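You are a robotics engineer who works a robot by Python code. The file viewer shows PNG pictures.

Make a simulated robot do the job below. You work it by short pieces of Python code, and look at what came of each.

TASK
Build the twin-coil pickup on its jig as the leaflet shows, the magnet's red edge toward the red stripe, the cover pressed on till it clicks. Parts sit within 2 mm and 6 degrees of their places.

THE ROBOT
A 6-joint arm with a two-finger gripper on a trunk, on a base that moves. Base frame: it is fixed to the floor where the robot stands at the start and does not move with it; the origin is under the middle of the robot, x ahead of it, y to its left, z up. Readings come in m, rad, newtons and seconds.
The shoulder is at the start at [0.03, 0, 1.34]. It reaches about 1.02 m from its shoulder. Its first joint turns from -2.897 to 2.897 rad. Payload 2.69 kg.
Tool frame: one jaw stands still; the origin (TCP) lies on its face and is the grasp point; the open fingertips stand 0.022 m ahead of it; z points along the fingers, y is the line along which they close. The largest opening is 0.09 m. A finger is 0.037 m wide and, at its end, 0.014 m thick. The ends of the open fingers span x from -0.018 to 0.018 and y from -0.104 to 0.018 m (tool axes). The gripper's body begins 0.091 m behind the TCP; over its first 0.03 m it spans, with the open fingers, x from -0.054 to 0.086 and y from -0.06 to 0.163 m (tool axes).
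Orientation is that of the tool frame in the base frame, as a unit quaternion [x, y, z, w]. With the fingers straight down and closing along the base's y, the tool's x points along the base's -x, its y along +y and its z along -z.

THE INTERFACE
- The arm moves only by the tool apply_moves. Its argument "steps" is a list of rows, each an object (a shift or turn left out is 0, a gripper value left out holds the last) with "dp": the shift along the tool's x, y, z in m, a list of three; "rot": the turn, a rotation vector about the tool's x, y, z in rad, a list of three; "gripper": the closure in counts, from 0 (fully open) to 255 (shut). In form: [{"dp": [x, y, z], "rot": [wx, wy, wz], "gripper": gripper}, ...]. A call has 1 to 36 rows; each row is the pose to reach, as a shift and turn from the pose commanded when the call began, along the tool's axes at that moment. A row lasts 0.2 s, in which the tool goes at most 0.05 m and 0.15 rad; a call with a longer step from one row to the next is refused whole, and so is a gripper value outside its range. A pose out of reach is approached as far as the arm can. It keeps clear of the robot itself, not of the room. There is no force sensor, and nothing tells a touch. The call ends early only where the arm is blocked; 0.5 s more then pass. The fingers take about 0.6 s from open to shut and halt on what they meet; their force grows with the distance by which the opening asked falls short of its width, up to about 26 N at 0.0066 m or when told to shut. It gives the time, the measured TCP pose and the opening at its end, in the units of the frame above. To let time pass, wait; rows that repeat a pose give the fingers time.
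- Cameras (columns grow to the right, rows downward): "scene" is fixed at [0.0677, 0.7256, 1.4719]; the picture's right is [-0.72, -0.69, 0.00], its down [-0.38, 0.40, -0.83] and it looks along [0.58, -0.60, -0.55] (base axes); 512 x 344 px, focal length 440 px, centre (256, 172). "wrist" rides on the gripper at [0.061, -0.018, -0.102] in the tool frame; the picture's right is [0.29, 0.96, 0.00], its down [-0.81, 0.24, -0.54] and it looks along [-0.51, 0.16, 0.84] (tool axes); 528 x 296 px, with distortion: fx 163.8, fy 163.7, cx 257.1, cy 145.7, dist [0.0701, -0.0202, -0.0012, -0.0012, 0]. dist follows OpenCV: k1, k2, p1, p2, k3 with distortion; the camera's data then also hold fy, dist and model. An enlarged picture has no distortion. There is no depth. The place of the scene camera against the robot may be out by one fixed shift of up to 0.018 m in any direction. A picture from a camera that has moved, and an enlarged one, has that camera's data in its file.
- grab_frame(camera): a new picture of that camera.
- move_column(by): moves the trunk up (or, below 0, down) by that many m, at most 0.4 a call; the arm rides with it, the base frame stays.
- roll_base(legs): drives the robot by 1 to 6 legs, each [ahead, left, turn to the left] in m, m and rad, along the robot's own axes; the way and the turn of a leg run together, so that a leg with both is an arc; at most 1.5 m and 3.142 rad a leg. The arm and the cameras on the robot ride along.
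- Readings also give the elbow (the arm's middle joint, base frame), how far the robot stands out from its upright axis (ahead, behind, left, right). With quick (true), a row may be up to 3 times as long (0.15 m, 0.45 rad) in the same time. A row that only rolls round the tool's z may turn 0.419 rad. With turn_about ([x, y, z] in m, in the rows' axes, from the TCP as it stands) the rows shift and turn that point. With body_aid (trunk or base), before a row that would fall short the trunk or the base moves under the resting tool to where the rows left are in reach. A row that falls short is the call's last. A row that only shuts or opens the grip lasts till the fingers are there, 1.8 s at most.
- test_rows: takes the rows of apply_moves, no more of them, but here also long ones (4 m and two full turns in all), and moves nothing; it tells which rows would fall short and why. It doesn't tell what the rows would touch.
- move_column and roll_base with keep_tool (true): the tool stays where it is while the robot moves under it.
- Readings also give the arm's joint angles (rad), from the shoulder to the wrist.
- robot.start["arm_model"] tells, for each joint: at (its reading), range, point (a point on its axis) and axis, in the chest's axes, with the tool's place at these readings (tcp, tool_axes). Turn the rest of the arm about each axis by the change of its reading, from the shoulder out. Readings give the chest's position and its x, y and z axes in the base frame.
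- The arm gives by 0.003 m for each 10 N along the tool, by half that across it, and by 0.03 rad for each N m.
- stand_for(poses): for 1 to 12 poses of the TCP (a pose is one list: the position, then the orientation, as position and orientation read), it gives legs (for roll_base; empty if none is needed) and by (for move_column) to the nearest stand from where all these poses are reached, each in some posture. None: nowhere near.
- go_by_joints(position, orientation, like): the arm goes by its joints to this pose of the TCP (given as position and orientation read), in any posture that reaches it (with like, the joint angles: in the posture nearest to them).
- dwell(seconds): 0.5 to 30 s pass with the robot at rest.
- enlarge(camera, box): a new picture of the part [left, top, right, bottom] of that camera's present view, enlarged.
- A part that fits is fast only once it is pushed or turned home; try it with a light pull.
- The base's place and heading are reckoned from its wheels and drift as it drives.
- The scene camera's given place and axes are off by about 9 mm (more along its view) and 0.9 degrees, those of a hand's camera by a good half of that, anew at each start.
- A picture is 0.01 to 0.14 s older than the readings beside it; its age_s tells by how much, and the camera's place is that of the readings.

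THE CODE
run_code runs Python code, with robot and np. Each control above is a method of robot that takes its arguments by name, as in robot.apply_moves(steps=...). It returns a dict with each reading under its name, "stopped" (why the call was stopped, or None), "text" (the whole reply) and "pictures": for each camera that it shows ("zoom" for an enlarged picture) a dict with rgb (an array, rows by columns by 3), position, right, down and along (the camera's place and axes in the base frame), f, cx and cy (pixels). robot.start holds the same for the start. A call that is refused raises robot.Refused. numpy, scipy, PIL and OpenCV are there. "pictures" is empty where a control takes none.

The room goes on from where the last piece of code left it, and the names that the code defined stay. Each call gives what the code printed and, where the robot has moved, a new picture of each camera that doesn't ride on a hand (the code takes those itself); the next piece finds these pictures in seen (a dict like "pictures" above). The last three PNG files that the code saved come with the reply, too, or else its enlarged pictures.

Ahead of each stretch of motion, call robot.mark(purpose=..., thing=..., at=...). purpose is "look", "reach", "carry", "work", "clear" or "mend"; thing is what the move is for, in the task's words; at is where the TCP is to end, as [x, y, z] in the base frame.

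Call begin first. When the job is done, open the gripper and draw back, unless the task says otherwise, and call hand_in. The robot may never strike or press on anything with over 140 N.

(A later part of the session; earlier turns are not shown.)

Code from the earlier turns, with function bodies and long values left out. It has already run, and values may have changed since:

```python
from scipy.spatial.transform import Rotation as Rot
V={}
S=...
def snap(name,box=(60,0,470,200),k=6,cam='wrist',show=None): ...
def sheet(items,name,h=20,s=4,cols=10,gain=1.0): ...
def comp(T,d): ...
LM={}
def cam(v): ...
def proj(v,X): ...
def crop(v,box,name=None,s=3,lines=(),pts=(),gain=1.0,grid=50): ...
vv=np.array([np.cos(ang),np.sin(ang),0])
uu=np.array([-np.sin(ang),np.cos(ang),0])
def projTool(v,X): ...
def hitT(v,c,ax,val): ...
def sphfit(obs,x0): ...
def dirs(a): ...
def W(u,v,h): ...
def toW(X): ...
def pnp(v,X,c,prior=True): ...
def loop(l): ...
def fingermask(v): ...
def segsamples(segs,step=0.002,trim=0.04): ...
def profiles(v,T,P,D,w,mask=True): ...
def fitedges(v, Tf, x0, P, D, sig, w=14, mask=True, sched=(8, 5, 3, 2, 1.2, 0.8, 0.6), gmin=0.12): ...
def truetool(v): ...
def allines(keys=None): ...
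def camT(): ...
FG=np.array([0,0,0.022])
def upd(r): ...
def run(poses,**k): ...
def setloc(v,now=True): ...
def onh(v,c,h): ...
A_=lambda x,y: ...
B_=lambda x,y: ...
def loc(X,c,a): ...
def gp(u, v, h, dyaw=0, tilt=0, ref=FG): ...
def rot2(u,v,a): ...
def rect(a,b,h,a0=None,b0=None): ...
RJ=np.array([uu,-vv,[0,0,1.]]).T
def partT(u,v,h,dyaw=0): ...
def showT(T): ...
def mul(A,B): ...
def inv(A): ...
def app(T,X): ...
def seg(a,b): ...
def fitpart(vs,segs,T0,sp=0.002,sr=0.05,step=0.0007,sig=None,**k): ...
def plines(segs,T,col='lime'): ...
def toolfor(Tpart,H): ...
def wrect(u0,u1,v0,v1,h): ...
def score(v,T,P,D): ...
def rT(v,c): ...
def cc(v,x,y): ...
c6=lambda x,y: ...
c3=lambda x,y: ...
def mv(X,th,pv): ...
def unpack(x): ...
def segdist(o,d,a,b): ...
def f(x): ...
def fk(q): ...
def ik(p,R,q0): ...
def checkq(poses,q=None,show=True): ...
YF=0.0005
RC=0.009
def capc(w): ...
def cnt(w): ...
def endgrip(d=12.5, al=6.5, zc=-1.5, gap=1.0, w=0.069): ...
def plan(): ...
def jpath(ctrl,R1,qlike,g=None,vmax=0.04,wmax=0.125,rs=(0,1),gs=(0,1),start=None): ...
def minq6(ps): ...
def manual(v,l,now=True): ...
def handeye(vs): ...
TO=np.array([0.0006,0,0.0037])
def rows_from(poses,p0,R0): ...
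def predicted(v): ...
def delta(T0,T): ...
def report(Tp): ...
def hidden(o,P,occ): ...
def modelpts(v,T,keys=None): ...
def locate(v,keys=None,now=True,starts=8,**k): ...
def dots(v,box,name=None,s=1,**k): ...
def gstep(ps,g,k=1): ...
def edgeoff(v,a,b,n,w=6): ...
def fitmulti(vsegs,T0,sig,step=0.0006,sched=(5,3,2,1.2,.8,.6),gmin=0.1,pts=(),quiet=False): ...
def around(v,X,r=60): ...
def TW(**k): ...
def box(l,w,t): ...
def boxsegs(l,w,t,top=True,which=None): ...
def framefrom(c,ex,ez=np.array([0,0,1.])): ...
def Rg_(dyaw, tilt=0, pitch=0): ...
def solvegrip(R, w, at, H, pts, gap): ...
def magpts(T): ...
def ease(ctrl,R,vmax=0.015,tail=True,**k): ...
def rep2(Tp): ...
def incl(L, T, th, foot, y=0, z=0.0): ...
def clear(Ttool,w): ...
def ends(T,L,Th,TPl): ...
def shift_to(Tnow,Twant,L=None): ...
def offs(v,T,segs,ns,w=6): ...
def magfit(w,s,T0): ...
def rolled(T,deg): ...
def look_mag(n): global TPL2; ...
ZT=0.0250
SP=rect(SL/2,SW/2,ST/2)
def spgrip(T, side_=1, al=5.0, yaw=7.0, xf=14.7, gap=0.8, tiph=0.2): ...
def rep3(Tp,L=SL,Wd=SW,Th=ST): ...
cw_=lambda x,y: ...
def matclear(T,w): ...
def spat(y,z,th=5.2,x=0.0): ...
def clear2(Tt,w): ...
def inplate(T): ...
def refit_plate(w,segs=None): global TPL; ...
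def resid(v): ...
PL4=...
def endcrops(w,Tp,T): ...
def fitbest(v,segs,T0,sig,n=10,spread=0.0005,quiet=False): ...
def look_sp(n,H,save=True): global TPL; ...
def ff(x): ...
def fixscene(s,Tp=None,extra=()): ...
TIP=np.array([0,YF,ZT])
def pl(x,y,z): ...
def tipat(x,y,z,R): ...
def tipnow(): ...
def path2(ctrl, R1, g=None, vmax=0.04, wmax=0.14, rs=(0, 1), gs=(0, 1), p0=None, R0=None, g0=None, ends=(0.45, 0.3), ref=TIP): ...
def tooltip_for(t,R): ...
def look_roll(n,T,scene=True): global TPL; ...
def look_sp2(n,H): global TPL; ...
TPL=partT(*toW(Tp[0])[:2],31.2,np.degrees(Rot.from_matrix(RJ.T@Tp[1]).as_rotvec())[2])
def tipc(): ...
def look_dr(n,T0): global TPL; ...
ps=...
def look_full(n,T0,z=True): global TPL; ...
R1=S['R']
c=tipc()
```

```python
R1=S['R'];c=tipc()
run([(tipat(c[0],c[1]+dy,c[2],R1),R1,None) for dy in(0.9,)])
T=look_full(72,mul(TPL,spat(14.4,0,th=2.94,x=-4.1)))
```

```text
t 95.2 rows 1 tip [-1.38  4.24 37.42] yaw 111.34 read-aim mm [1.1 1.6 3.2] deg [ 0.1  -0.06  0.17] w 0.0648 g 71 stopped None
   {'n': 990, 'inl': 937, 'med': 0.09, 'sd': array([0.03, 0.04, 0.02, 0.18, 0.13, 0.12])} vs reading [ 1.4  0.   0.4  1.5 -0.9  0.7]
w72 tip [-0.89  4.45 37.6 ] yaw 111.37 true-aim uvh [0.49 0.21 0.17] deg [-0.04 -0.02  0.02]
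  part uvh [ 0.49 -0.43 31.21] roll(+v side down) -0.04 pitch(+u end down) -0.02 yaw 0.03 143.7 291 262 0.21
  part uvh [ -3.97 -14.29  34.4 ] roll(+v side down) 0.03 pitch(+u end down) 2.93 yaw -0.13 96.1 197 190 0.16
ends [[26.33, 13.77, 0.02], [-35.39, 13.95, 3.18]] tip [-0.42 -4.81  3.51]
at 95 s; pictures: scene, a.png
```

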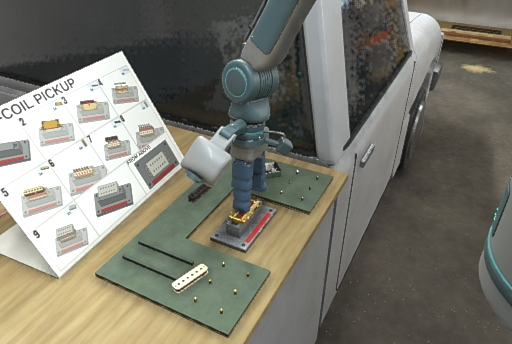

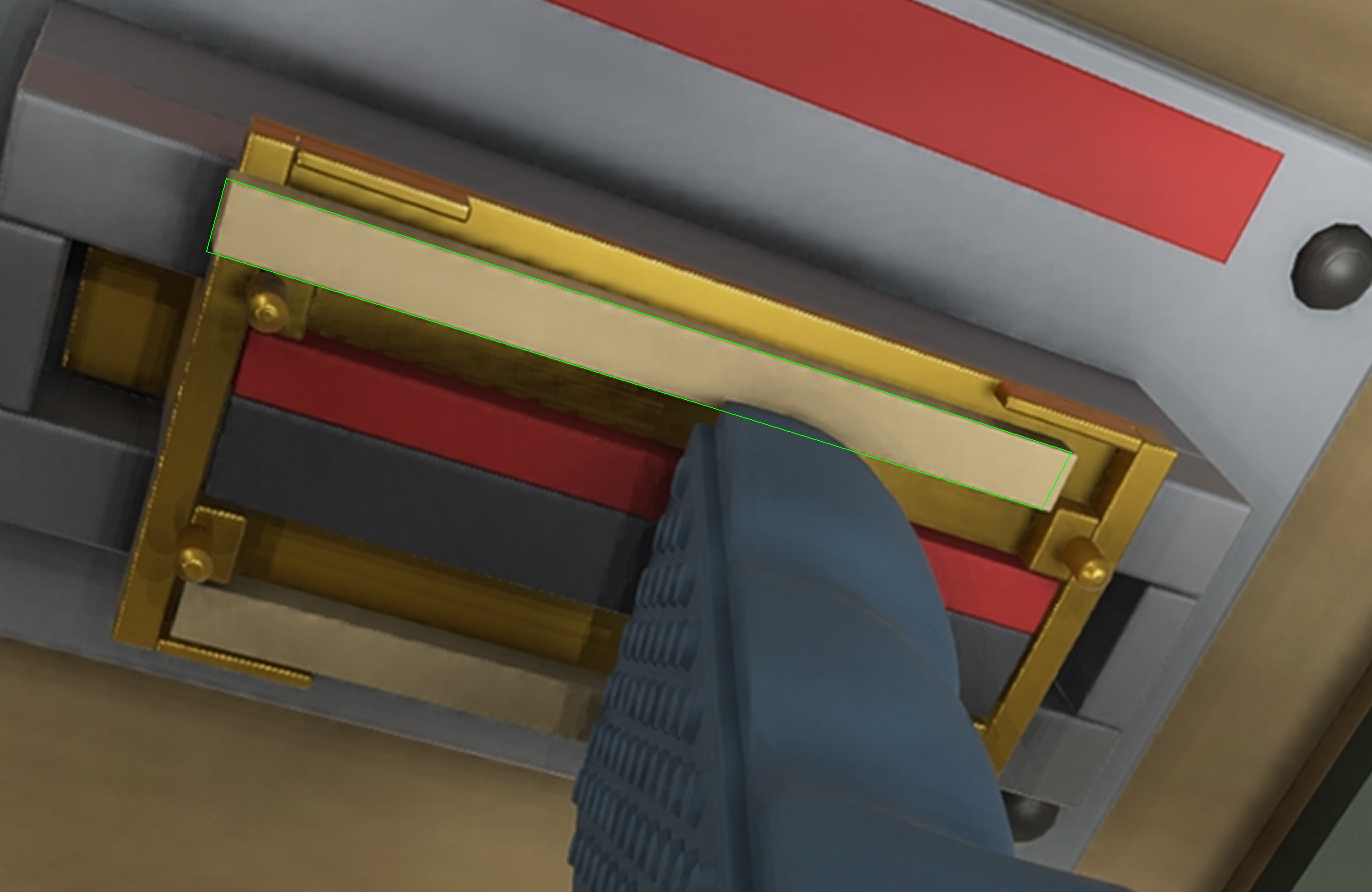

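```python
R1=S['R'];c=tipc()
run([(tipat(c[0],c[1]+dy,c[2]-0.1,R1),R1,None) for dy in(1.2,)])
T=look_full(73,mul(TPL,spat(14.4,0,th=2.94,x=-4.1)))
```

```text
t 95.8 rows 1 tip [-0.89  3.25 37.49] yaw 111.37 read-aim mm [0.8 0.7 1.2] deg [ 0.11 -0.01  0.15] w 0.0648 g 71 stopped None
   {'n': 985, 'inl': 929, 'med': 0.09, 'sd': array([0.03, 0.04, 0.02, 0.19, 0.13, 0.12])} vs reading [ 1.4 -1.2 -0.6  1.5 -0.5  0.3]
w73 tip [-0.58  2.96 37.64] yaw 111.35 true-aim uvh [ 0.31 -0.29  0.15] deg [-0.01  0.01 -0.02]
  part uvh [ 0.49 -0.44 31.11] roll(+v side down) -0.04 pitch(+u end down) -0.01 yaw 0.02 141.4 286 264 0.22
  part uvh [ -3.41 -14.77  34.38] roll(+v side down) 0.04 pitch(+u end down) 2.88 yaw 0.36 96.5 193 188 0.19
ends [[26.88, 14.52, 0.03], [-34.84, 14.15, 3.14]] tip [-0.11 -3.33  3.56]
at 96 s; pictures: scene, a.png
```

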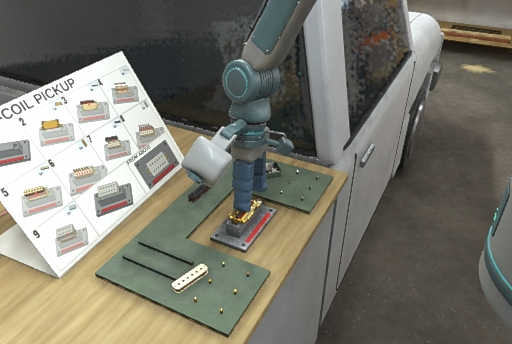

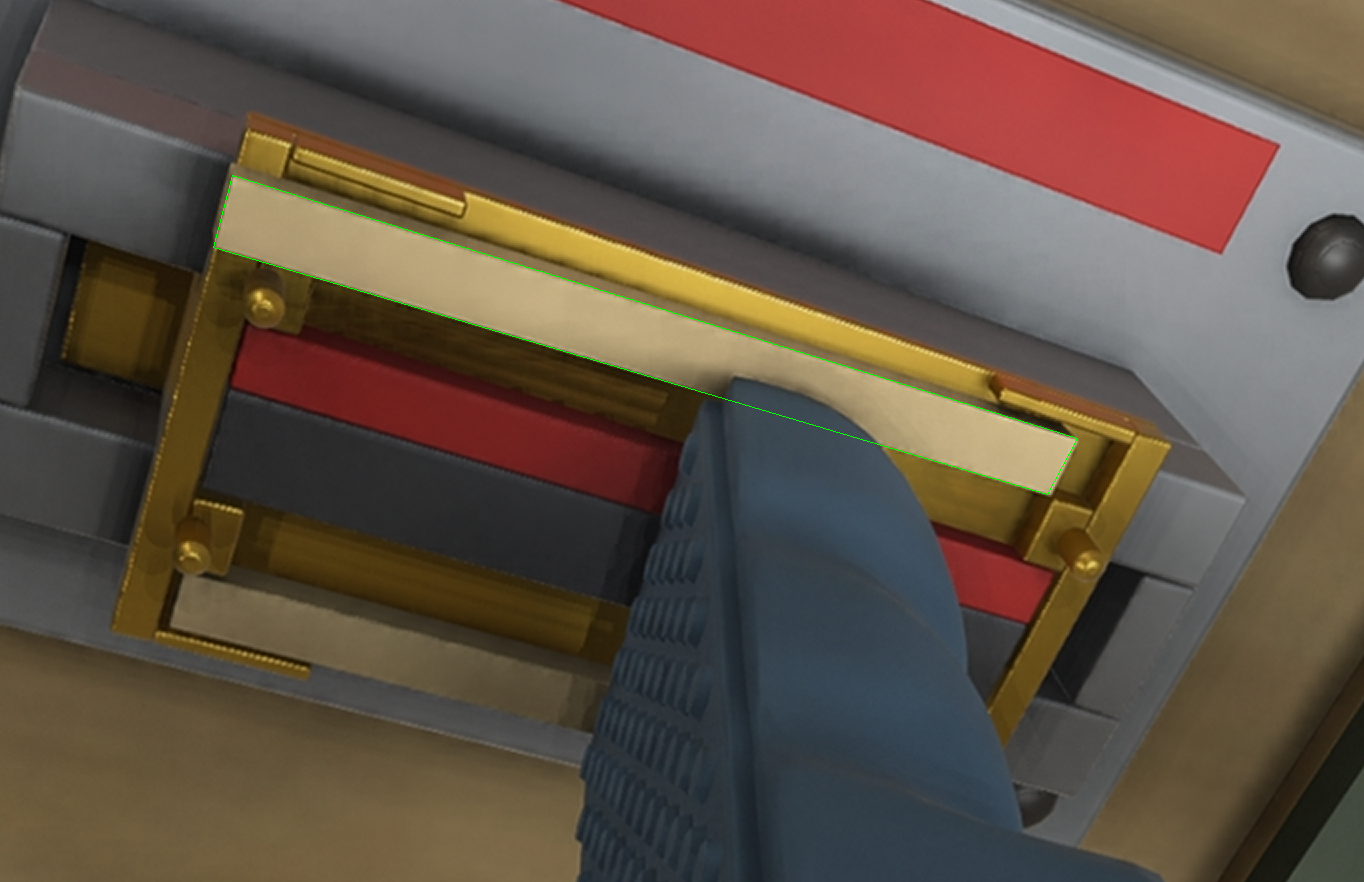

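```python
R1=S['R'];c=tipc()
run([(tipat(c[0]-0.3,c[1]+0.5,c[2],R1),R1,None)])
T=look_full(74,mul(TPL,spat(14.7,0,th=2.94,x=-4.1)))
```

```text
t 96.5 rows 1 tip [-0.88  2.46 37.64] yaw 111.35 read-aim mm [1.5 1.1 2. ] deg [ 0.1  -0.    0.17] w 0.0648 g 71 stopped None
   {'n': 983, 'inl': 884, 'med': 0.09, 'sd': array([0.03, 0.04, 0.02, 0.19, 0.14, 0.13])} vs reading [ 1.8 -0.3 -0.5  0.8 -0.2 -0.8]
w74 tip [-0.91  2.2  37.72] yaw 111.36 true-aim uvh [-0.03 -0.27  0.08] deg [ 0.03 -0.    0.01]
  part uvh [ 0.46 -0.44 31.14] roll(+v side down) -0.05 pitch(+u end down) -0.02 yaw 0.03 141.5 284 265 0.22
  part uvh [ -3.46 -15.58  34.38] roll(+v side down) 0.05 pitch(+u end down) 2.88 yaw 0.07 96.5 193 192 0.36
ends [[26.88, 15.16, 0.03], [-34.85, 15.13, 3.13]] tip [-0.41 -2.56  3.64]
at 96 s; pictures: scene, a.png
```

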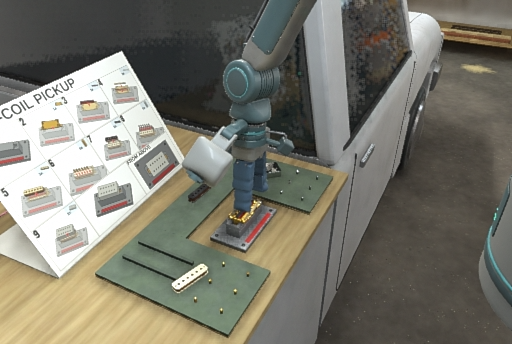

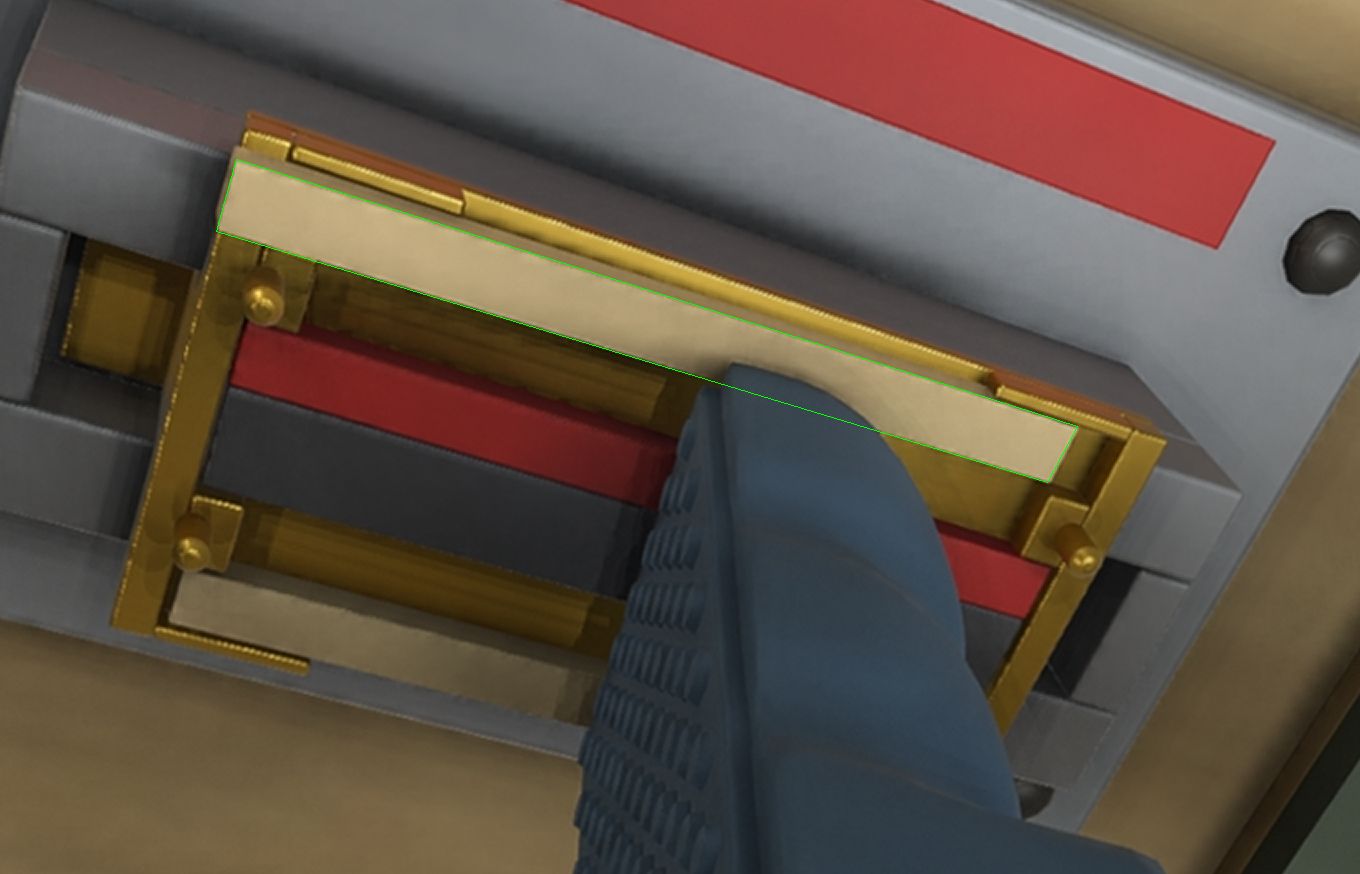

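```python
R1=S['R'];c=tipc();wv=0.0648
def rollat(x,y,z,R,w): return pl(x,y,z)-R@capc(w)
def rollc(): return np.round(app(mul(inv(TPL),(S['p'],S['R'])),capc(S['w']))*1e3,2)
print(rollc())
p1=rollat(-45.5,25.3,10.8,R1,wv)
ps=path2([tipat(c[0],c[1]-2,20,R1),p1+[0,0,0.014]-0.003*uu,p1],R1,vmax=0.012,ends=(0.45,0.2))
for p,R,g in ps: print(np.round(app(mul(inv(TPL),(p,R)),np.array([TIP,capc(wv)]))*1e3,1).tolist())
robot.mark(purpose='work',thing='spacer',at=[float(x) for x in rollat(-38.2,25.3,11.8,R1,wv)])
run(ps)
T=look_full(75,mul(TPL,spat(15.1,0,th=2.94,x=-4.0)));print(rollc())
```

```text
[-75.65  -8.9    8.44]
[[0.4, -2.1, 8.2], [-74.8, -8.4, 13.0]]
[[5.8, 4.2, 14.1], [-69.5, -2.1, 18.9]]
[[12.2, 12.1, 16.1], [-63.0, 5.8, 20.9]]
[[18.8, 20.2, 15.7], [-56.4, 13.9, 20.5]]
[[25.3, 27.7, 12.8], [-49.9, 21.4, 17.6]]
[[29.1, 31.4, 8.0], [-46.1, 25.0, 12.8]]
[[29.7, 31.6, 6.0], [-45.5, 25.3, 10.8]]
t 98.1 rows 7 tip [ 29.21 -32.02  40.08] yaw 111.36 read-aim mm [0.2 0.5 2.3] deg [ 0.02 -0.16  0.16] w 0.0648 g 71 stopped None
   {'n': 1004, 'inl': 986, 'med': 0.1, 'sd': array([0.04, 0.04, 0.02, 0.2 , 0.14, 0.1 ])} vs reading [ 0.3 -0.4 -1.   0.4 -1.9 -0.1]
w75 tip [ 29.   -31.92  40.96] yaw 111.35 true-aim uvh [-0.21  0.1   0.87] deg [-0.05 -0.05 -0.02]
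  part uvh [ 0.22 -0.46 31.15] roll(+v side down) -0.04 pitch(+u end down) -0.03 yaw 0.04 142.1 298 280 0.21
  part uvh [ -3.59 -15.28  34.4 ] roll(+v side down) -0.04 pitch(+u end down) 2.93 yaw -0.47 105.5 220 213 0.13
ends [[26.98, 14.55, 0.03], [-34.74, 15.1, 3.18]] tip [29.77 31.51  6.87]
[-45.47  25.21  11.74]
at 98 s; pictures: scene, a.png
```

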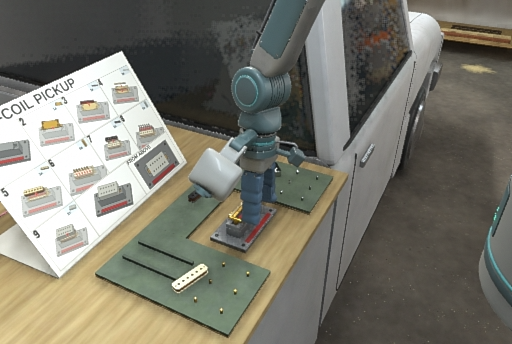

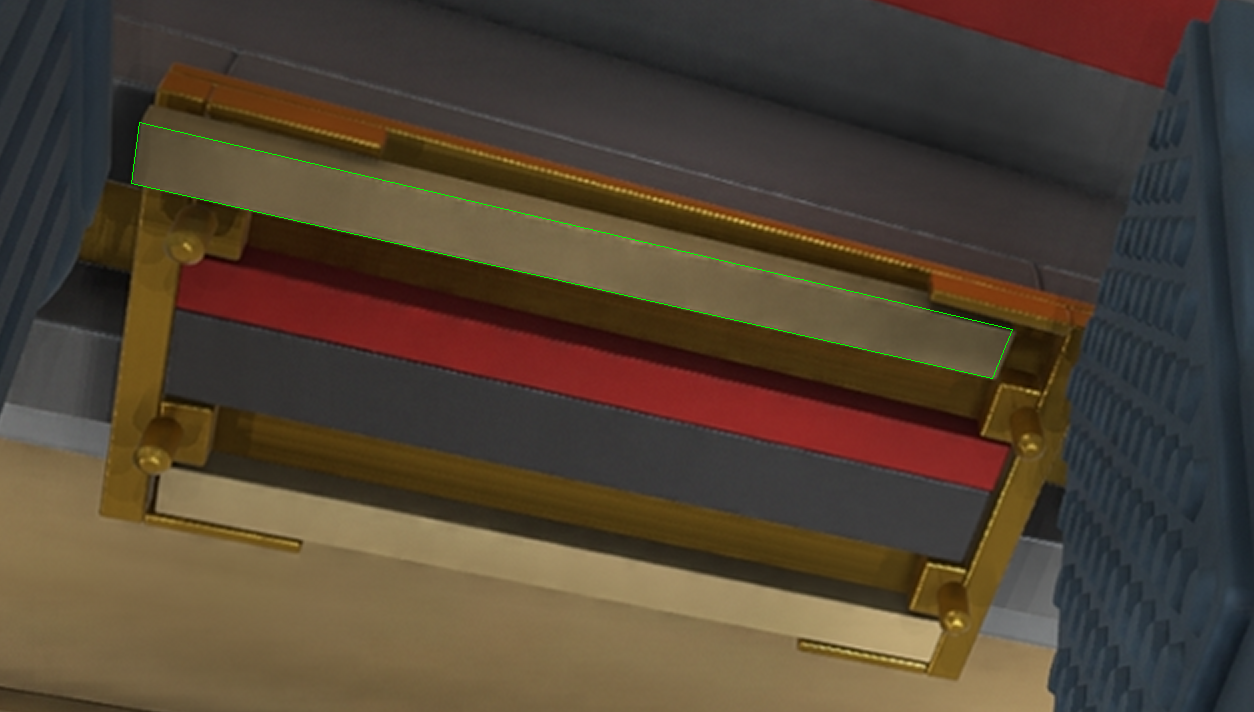

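```python
R1=S['R'];c=rollc()
run([(rollat(x,c[1]+0.1,z,R1,wv),R1,None) for x,z in[(-43,11.4),(-41,11.4),(-39.3,11.6),(-38.1,11.7)]])
T=look_full(76,mul(TPL,spat(14.7,0,th=0.0,x=-0.3)),z=False);print(rollc())
```

```text
t 99.2 rows 4 tip [ 36.37 -32.03  40.91] yaw 111.35 read-aim mm [2.1 0.2 1.3] deg [-0.3  -0.14 -0.06] w 0.0658 g 71 stopped None
   {'n': 1006, 'inl': 985, 'med': 0.1, 'sd': array([0.04, 0.04, 0.02, 0.19, 0.14, 0.11])} vs reading [ 0.7 -1.5 -0.4  0.1  0.8  0.1]
w76 tip [ 35.18 -32.06  40.28] yaw 111.31 true-aim uvh [-1.19 -0.03 -0.64] deg [-0.06 -0.19 -0.04]
  part uvh [ 0.48 -0.45 31.2 ] roll(+v side down) 0.00 pitch(+u end down) 0.02 yaw -0.05 142.0 288 268 0.23
  part uvh [  0.12 -15.37  33.29] roll(+v side down) 0.02 pitch(+u end down) -0.67 yaw 0.17 107.4 216 215 0.1
ends [[30.55, 15.04, 0.85], [-31.25, 14.8, 0.12]] tip [35.63 31.7   6.19]
[-40.62  25.25  11.48]
at 99 s; pictures: scene, a.png
```

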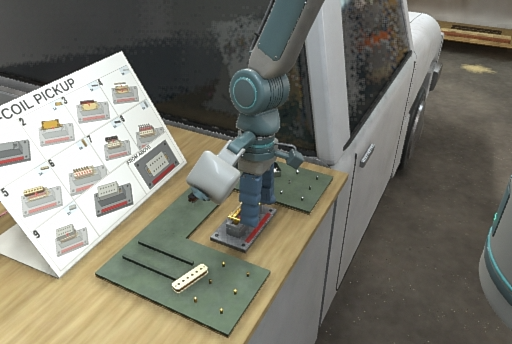

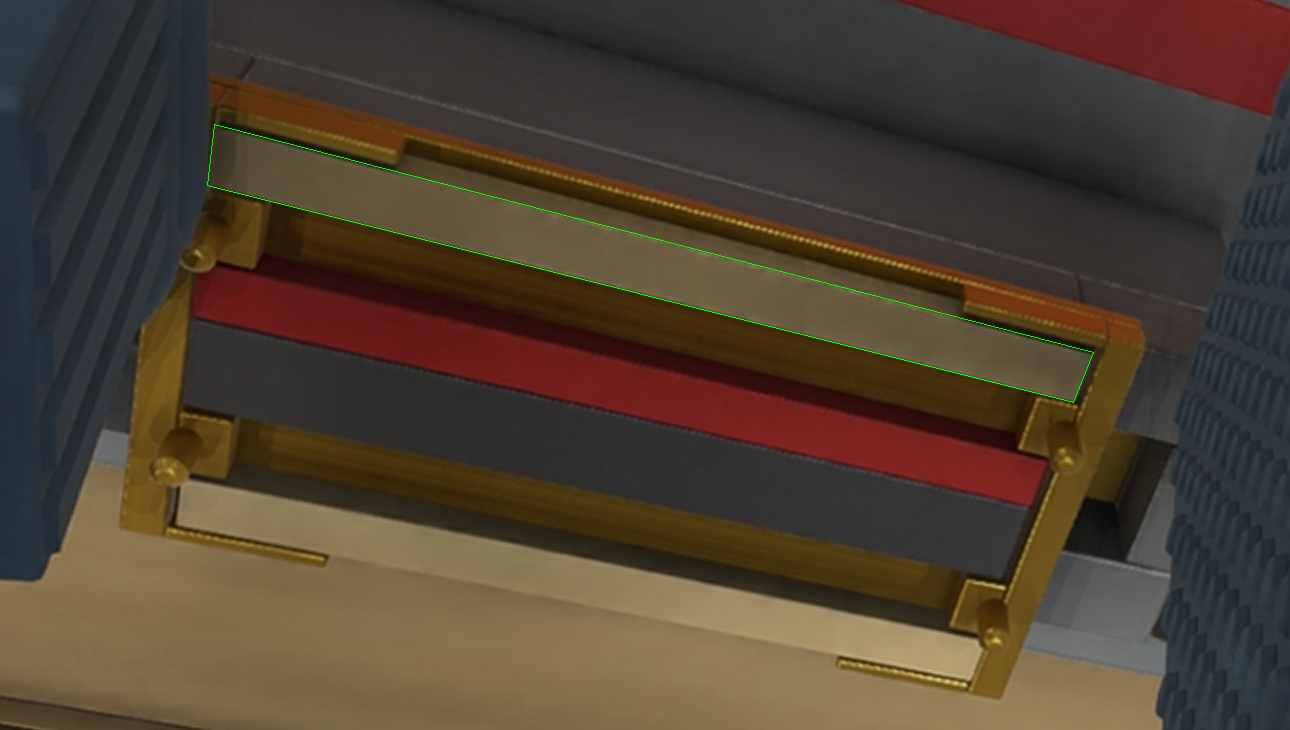

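```python
print(RC,YF,ZT,TO,FG)
TC=partT(180.9,8.4,5.5,-16.6)
ims=[]
for v in V:
    q=proj(v,app(TC,box(70,20,12)));Hh,Ww=V[v]['rgb'].shape[:2]
    o,R=cam(v)
    if (q[:,0]>0).all() and (q[:,0]<Ww).all() and (q[:,1]>0).all() and (q[:,1]<Hh).all() and (TC[0]-o)@R[:,2]>0: print(v,np.round(toW(o)),round(np.ptp(q[:,0])),round(np.ptp(q[:,1])))
print({k:np.round(toW(LM[k]),2) for k in LM if k[0] in 'CK'})
```

```text
0.009 0.0005 0.025 [0.0006 0.     0.0037] [0.    0.    0.022]
w0 [-361. -275.  436.] 158 75
s0 [ 604. -338.  584.] 237 196
w1 [-174. -109.  310.] 88 131
w2 [-33.  35. 221.] 147 204
w7 [ 50. -75.  85.] 421 342
w11 [  2. -49. 163.] 305 243
w12 [  3. -50. 157.] 317 249
w13 [  5. -50. 154.] 325 254
w14 [  6. -51. 173.] 304 241
w15 [163.  67. 157.] 414 539
s15 [ 604. -338.  584.] 237 196
w16 [156.  67. 129.] 498 600
w19 [-45.  22. 164.] 188 199
w24 [-50.  17. 158.] 187 189
w25 [-50.  16. 157.] 188 189
w26 [-47.  15. 172.] 182 191
w38 [  7. -36. 167.] 367 263
w39 [  8. -34. 165.] 373 263
w40 [  8. -34. 163.] 376 265
w41 [ 12. -32. 163.] 389 272
w42 [ 13. -33. 163.] 392 275
w43 [ 13. -33. 163.] 392 274
w44 [ 13. -33. 163.] 392 274
w45 [ 13. -33. 163.] 392 274
w46 [ 13. -33. 163.] 392 274
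w47 [ 13. -33. 163.] 391 274
w48 [ 14. -33. 163.] 392 274
w56 [-14. -86. 170.] 248 197
w57 [-14. -87. 160.] 255 200
w58 [-14. -87. 160.] 255 200
w59 [-14. -87. 160.] 255 200
w60 [-14. -87. 161.] 255 200
w61 [-13. -87. 161.] 255 200
w62 [-13. -86. 161.] 255 200
w63 [-14. -85. 161.] 255 201
w64 [-41. -80. 163.] 241 194
w65 [-42. -80. 162.] 242 194
w66 [-41. -82. 162.] 242 193
w67 [-41. -82. 162.] 242 193
w68 [-41. -83. 162.] 242 193
w69 [-41. -47. 161.] 253 222
w70 [-41. -50. 161.] 252 220
w71 [-42. -51. 161.] 252 218
w72 [-41. -52. 161.] 252 218
w73 [-41. -54. 161.] 251 217
w74 [-41. -54. 161.] 251 216
w75 [-11. -89. 164.] 253 198
w76 [ -5. -89. 164.] 257 201
{'C0': array([210.09,  17.31,  11.06]), 'C1': array([204.11,  15.5 ,  11.07]), 'C2': array([194.7 ,  12.72,  11.06]), 'C3': array([185.34,   9.89,  11.06]), 'C4': array([175.96,   7.08,  11.06]), 'C5': array([166.56,   4.3 ,  11.06]), 'C6': array([157.2 ,   1.49,  11.06]), 'C7': array([151.15,  -0.32,  11.06]), 'K0': array([ -9.29, 137.15,  11.06]), 'K1': array([-15.6 , 136.66,  11.05]), 'K2': array([-25.37, 135.91,  11.05]), 'K3': array([-35.11, 135.16,  11.05]), 'K4': array([-44.88, 134.42,  11.05]), 'K5': array([-54.64, 133.69,  11.05]), 'K6': array([-64.34, 132.9 ,  11.05]), 'K7': array([-70.63, 132.46,  11.05])}
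at 99 s; pictures: none, as the robot has not moved
```

```python
c0,c7=toW(LM['C0']),toW(LM['C7']);cc_=(c0+c7)/2;yaw_=-np.degrees(np.arctan2(c0[1]-c7[1],c0[0]-c7[0]));print(cc_,yaw_)
TC=partT(cc_[0],cc_[1],0,yaw_)   # frame at the bobbin's underside
def bob(L=33.5,Wd=8.85,z=11.05): return rect(L,Wd,z)
crop('w16',around('w16',app(TC,box(72,22,24)),25),'a.png',s=2,gain=1.0,lines=plines(bob(),TC)+plines(bob(z=0),TC,'cyan'))
crop('w48',around('w48',app(TC,box(72,22,24)),25),'b.png',s=3,gain=1.0,lines=plines(bob(),TC)+plines(bob(z=0),TC,'cyan'))
BP=np.array([[u,v,9.8] for v in(-20,-70) for u in(125,170,215)],float)
crop('w2',around('w2',W(*BP.T),50),'c.png',s=3,gain=1.2,pts=W(*BP.T));None
```

```text
[180.6185   8.4932  11.0631] -16.657181881857536
at 99 s; pictures: a.png, b.png, c.png
```

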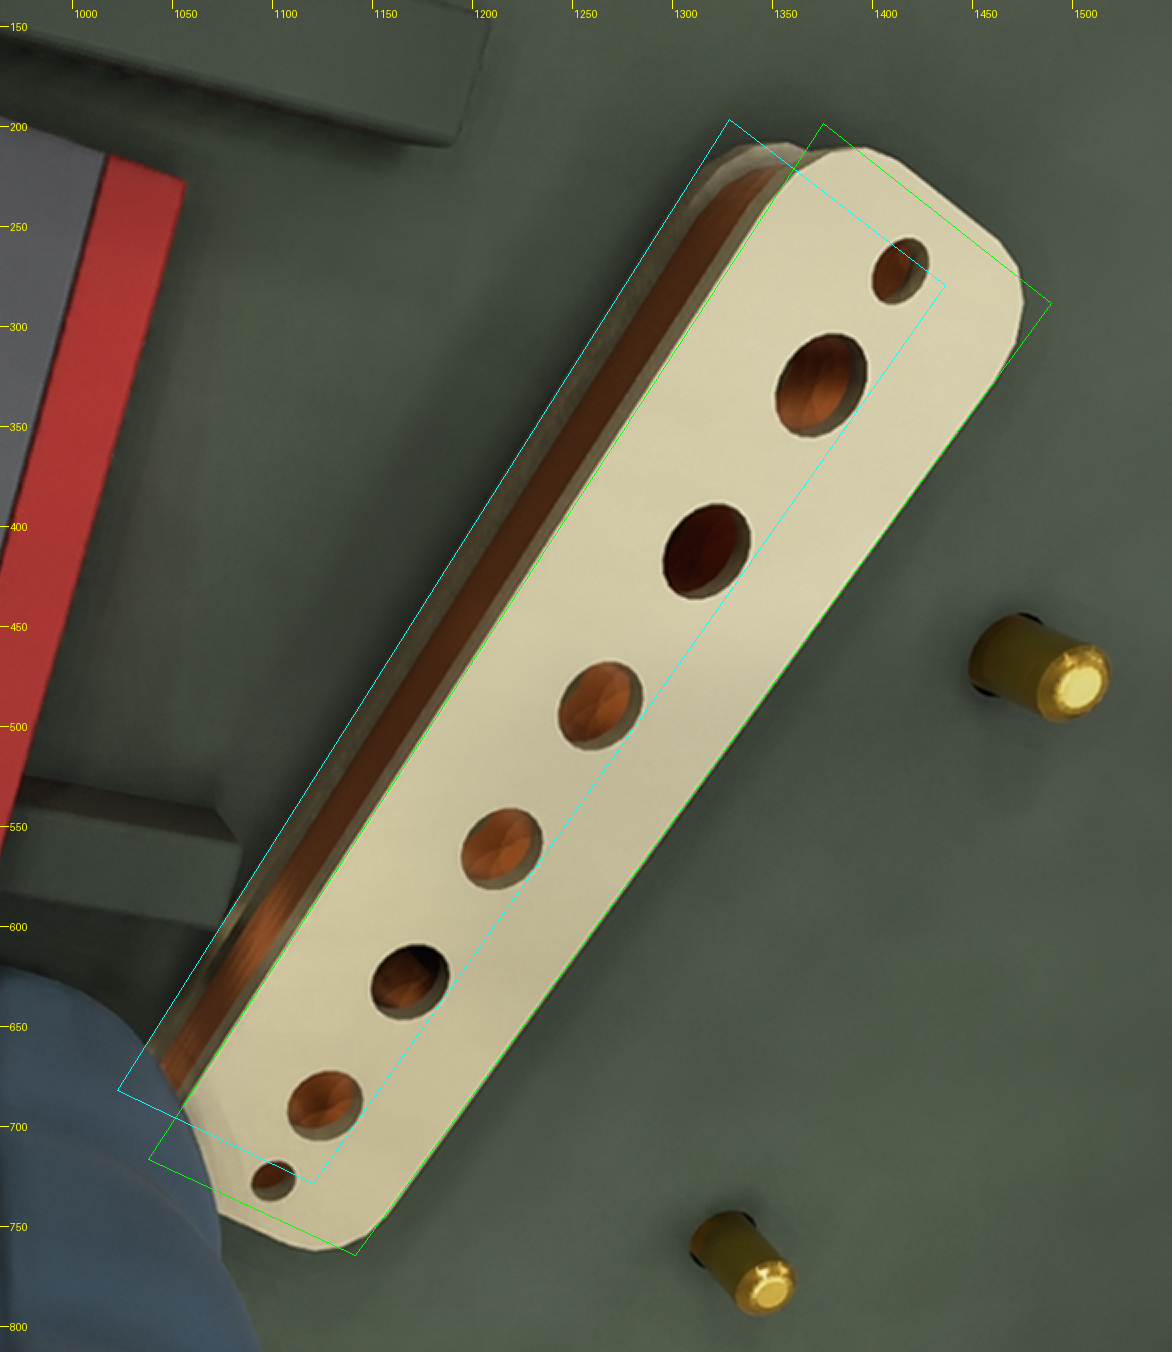

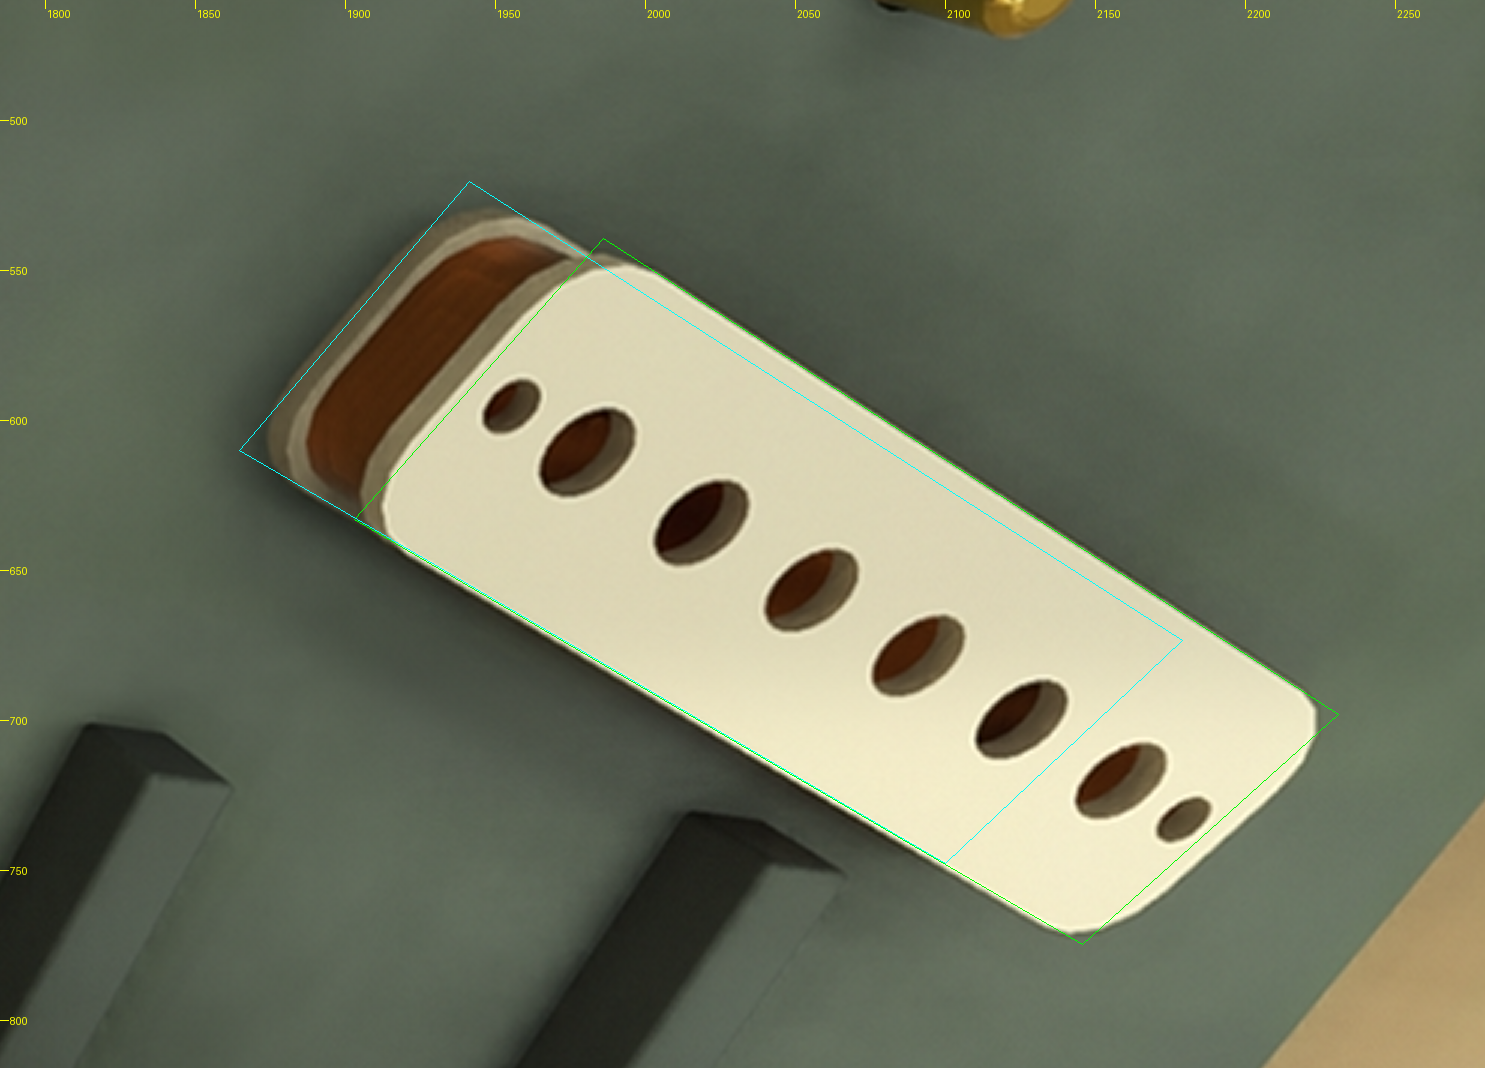

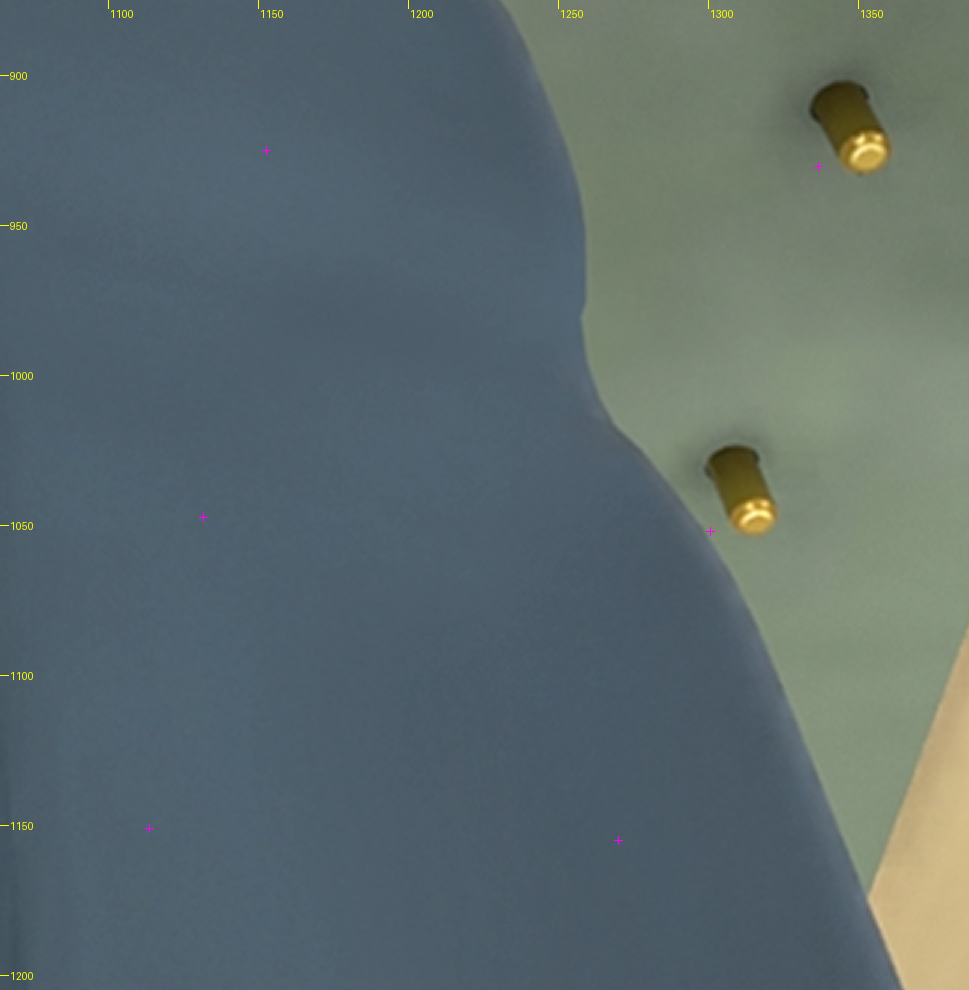

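```python
def circ(x,y,z,r,n=16):
    a=np.linspace(0,2*np.pi,n+1);P=np.c_[x+r*np.cos(a),y+r*np.sin(a),np.full(n+1,z)]*1e-3;return [(P[i],P[i+1]) for i in range(n)]
for v in['w15','w16','w48']:
    print(v,offs(v,TC,[seg((34,-4,11.05),(34,4,11.05)),seg((-34,-4,11.05),(-34,4,11.05)),seg((-28,8.85,11.05),(28,8.85,11.05)),seg((-28,-8.85,11.05),(28,-8.85,11.05))],[(1,0,0),(-1,0,0),(0,1,0),(0,-1,0)],w=8))
    for x,r in[(-30.75,1.7),(30.75,1.7),(-4.9,2.9),(4.9,2.9),(24.5,2.9)]:
        a=np.linspace(0,2*np.pi,24,endpoint=False);n_=np.c_[np.cos(a),np.sin(a),0*a];P=app(TC,(np.array([x,0,11.05])+r*n_)*1e-3);D=np.c_[-np.sin(a),np.cos(a),0*a]@TC[1].T
        ok,q,nn,o,g=profiles(v,cam(v),P,D,5)
        if ok.sum()>15:
            sc_=((proj(v,P[ok]+n_[ok]@TC[1].T*1e-3)-q)*nn).sum(1);d=o[g.argmax(1)]/sc_;A=np.c_[np.ones(ok.sum()),n_[ok][:,:2]];print('   hole',x,np.round(np.linalg.lstsq(A,d,rcond=None)[0]+[r,0,0],2))
for v in['w16','w48','w76']:
    Hh,Ww=V[v]['rgb'].shape[:2];print(v,Ww,Hh,np.round(proj(v,W(*BP.T))).tolist())
crop('w16',(1000,0,2400,1000),'a.png',s=1,pts=W(*BP.T),grid=100);crop('w76',(1300,0,2400,800),'b.png',s=1.3,pts=W(*BP.T),grid=100,gain=1.5);None
```

```text
w15 [0.83, 0.23, 0.12, 0.04]
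   hole -30.75 [1.52 0.25 0.02]
   hole 30.75 [1.5  0.32 0.06]
   hole -4.9 [2.58 0.26 0.05]
   hole 4.9 [2.57 0.26 0.04]
   hole 24.5 [2.57 0.3  0.07]
w16 [0.84, 0.26, 0.04, 0.17]
   hole -30.75 [ 1.54  0.23 -0.11]
   hole 30.75 [ 1.5   0.35 -0.02]
   hole -4.9 [ 2.62  0.25 -0.08]
   hole 4.9 [ 2.61  0.27 -0.07]
   hole 24.5 [ 2.58  0.29 -0.03]
w48 [0.89, 0.21, 0.04, 0.2]
   hole -30.75 [ 1.49  0.3  -0.08]
   hole 30.75 [ 1.48  0.38 -0.08]
   hole -4.9 [ 2.52  0.36 -0.07]
   hole 4.9 [ 2.54  0.36 -0.07]
   hole 24.5 [ 2.52  0.36 -0.09]
w16 1982 1173 [[1706.0, 19.0], [1478.0, 477.0], [1325.0, 785.0], [2079.0, 144.0], [1799.0, 546.0], [1606.0, 824.0]]
w48 2307 1173 [[1872.0, 444.0], [2121.0, 491.0], [2349.0, 535.0], [2076.0, 32.0], [2364.0, 110.0], [2625.0, 181.0]]
w76 2307 1173 [[1595.0, 822.0], [1761.0, 870.0], [1905.0, 911.0], [1746.0, 598.0], [1922.0, 669.0], [2072.0, 729.0]]
at 99 s; pictures: a.png, b.png
```

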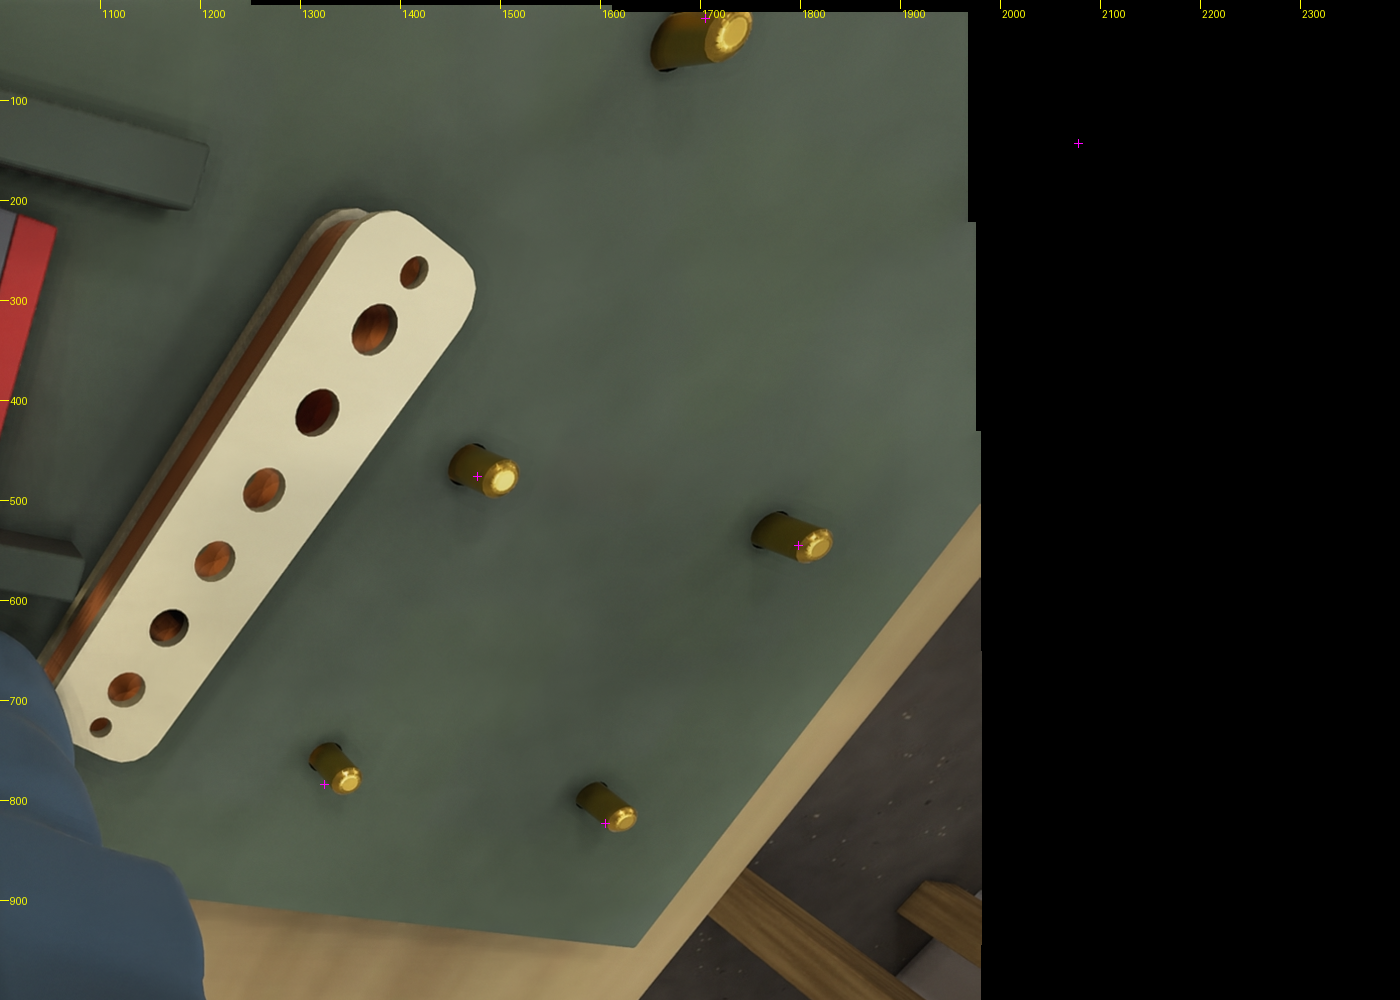

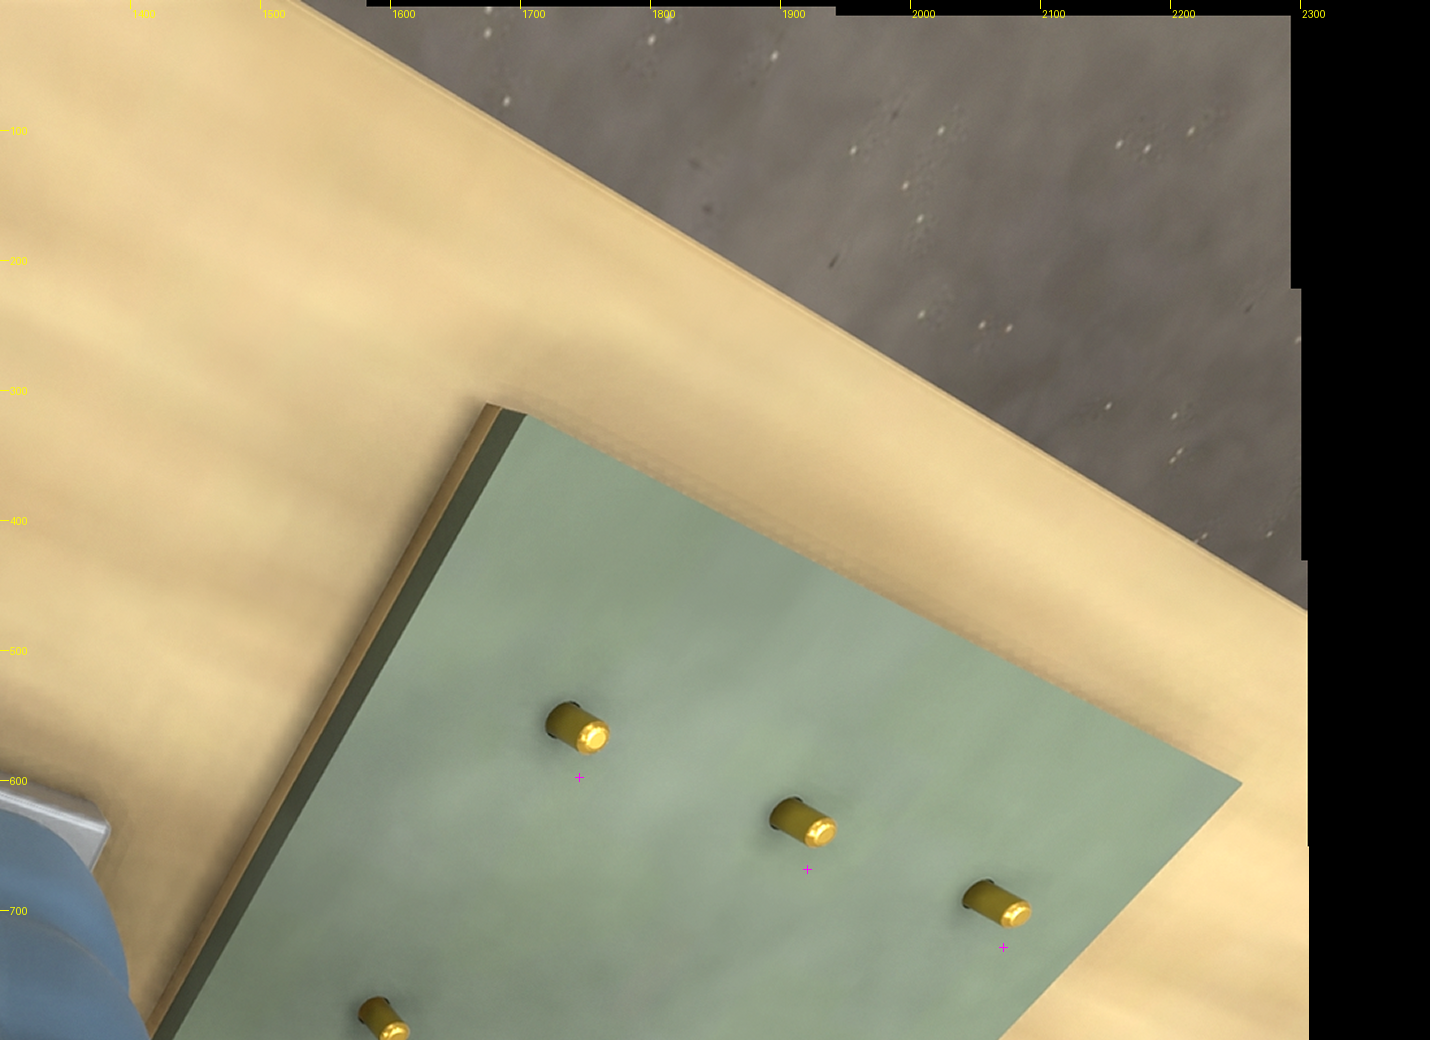

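```python
TC=comp(TC,np.array([0.0003,-0.00003,0,0,0,0]))
print(TW(w16=(1817.5,545.5),w76=(1931,640)),TW(w16=(1624,819),w76=(2082,703)))
for c in[(1503,480.5),(1349,781.5),(1731,30)]: print(np.round(onh('w16',c,9.8),2))
print(np.round(onh('w76',(1756,567),9.8),2))
sheet([('w16','a',(1490,472)),('w16','b',(1795,537)),('w76','c',(1745,560)),('w76','d',(1918,632))],'a.png',h=48,s=5,cols=4,gain=1.6)
```

```text
(array([169.68, -75.15,   7.58]), array([0.05, 0.05])) (array([214.81, -75.14,   7.53]), array([0.02, 0.02]))
[169.76 -23.46   9.8 ]
[213.88 -23.47   9.8 ]
[125.21 -23.2    9.8 ]
[122.9 -75.3   9.8]
at 99 s; pictures: a.png
```

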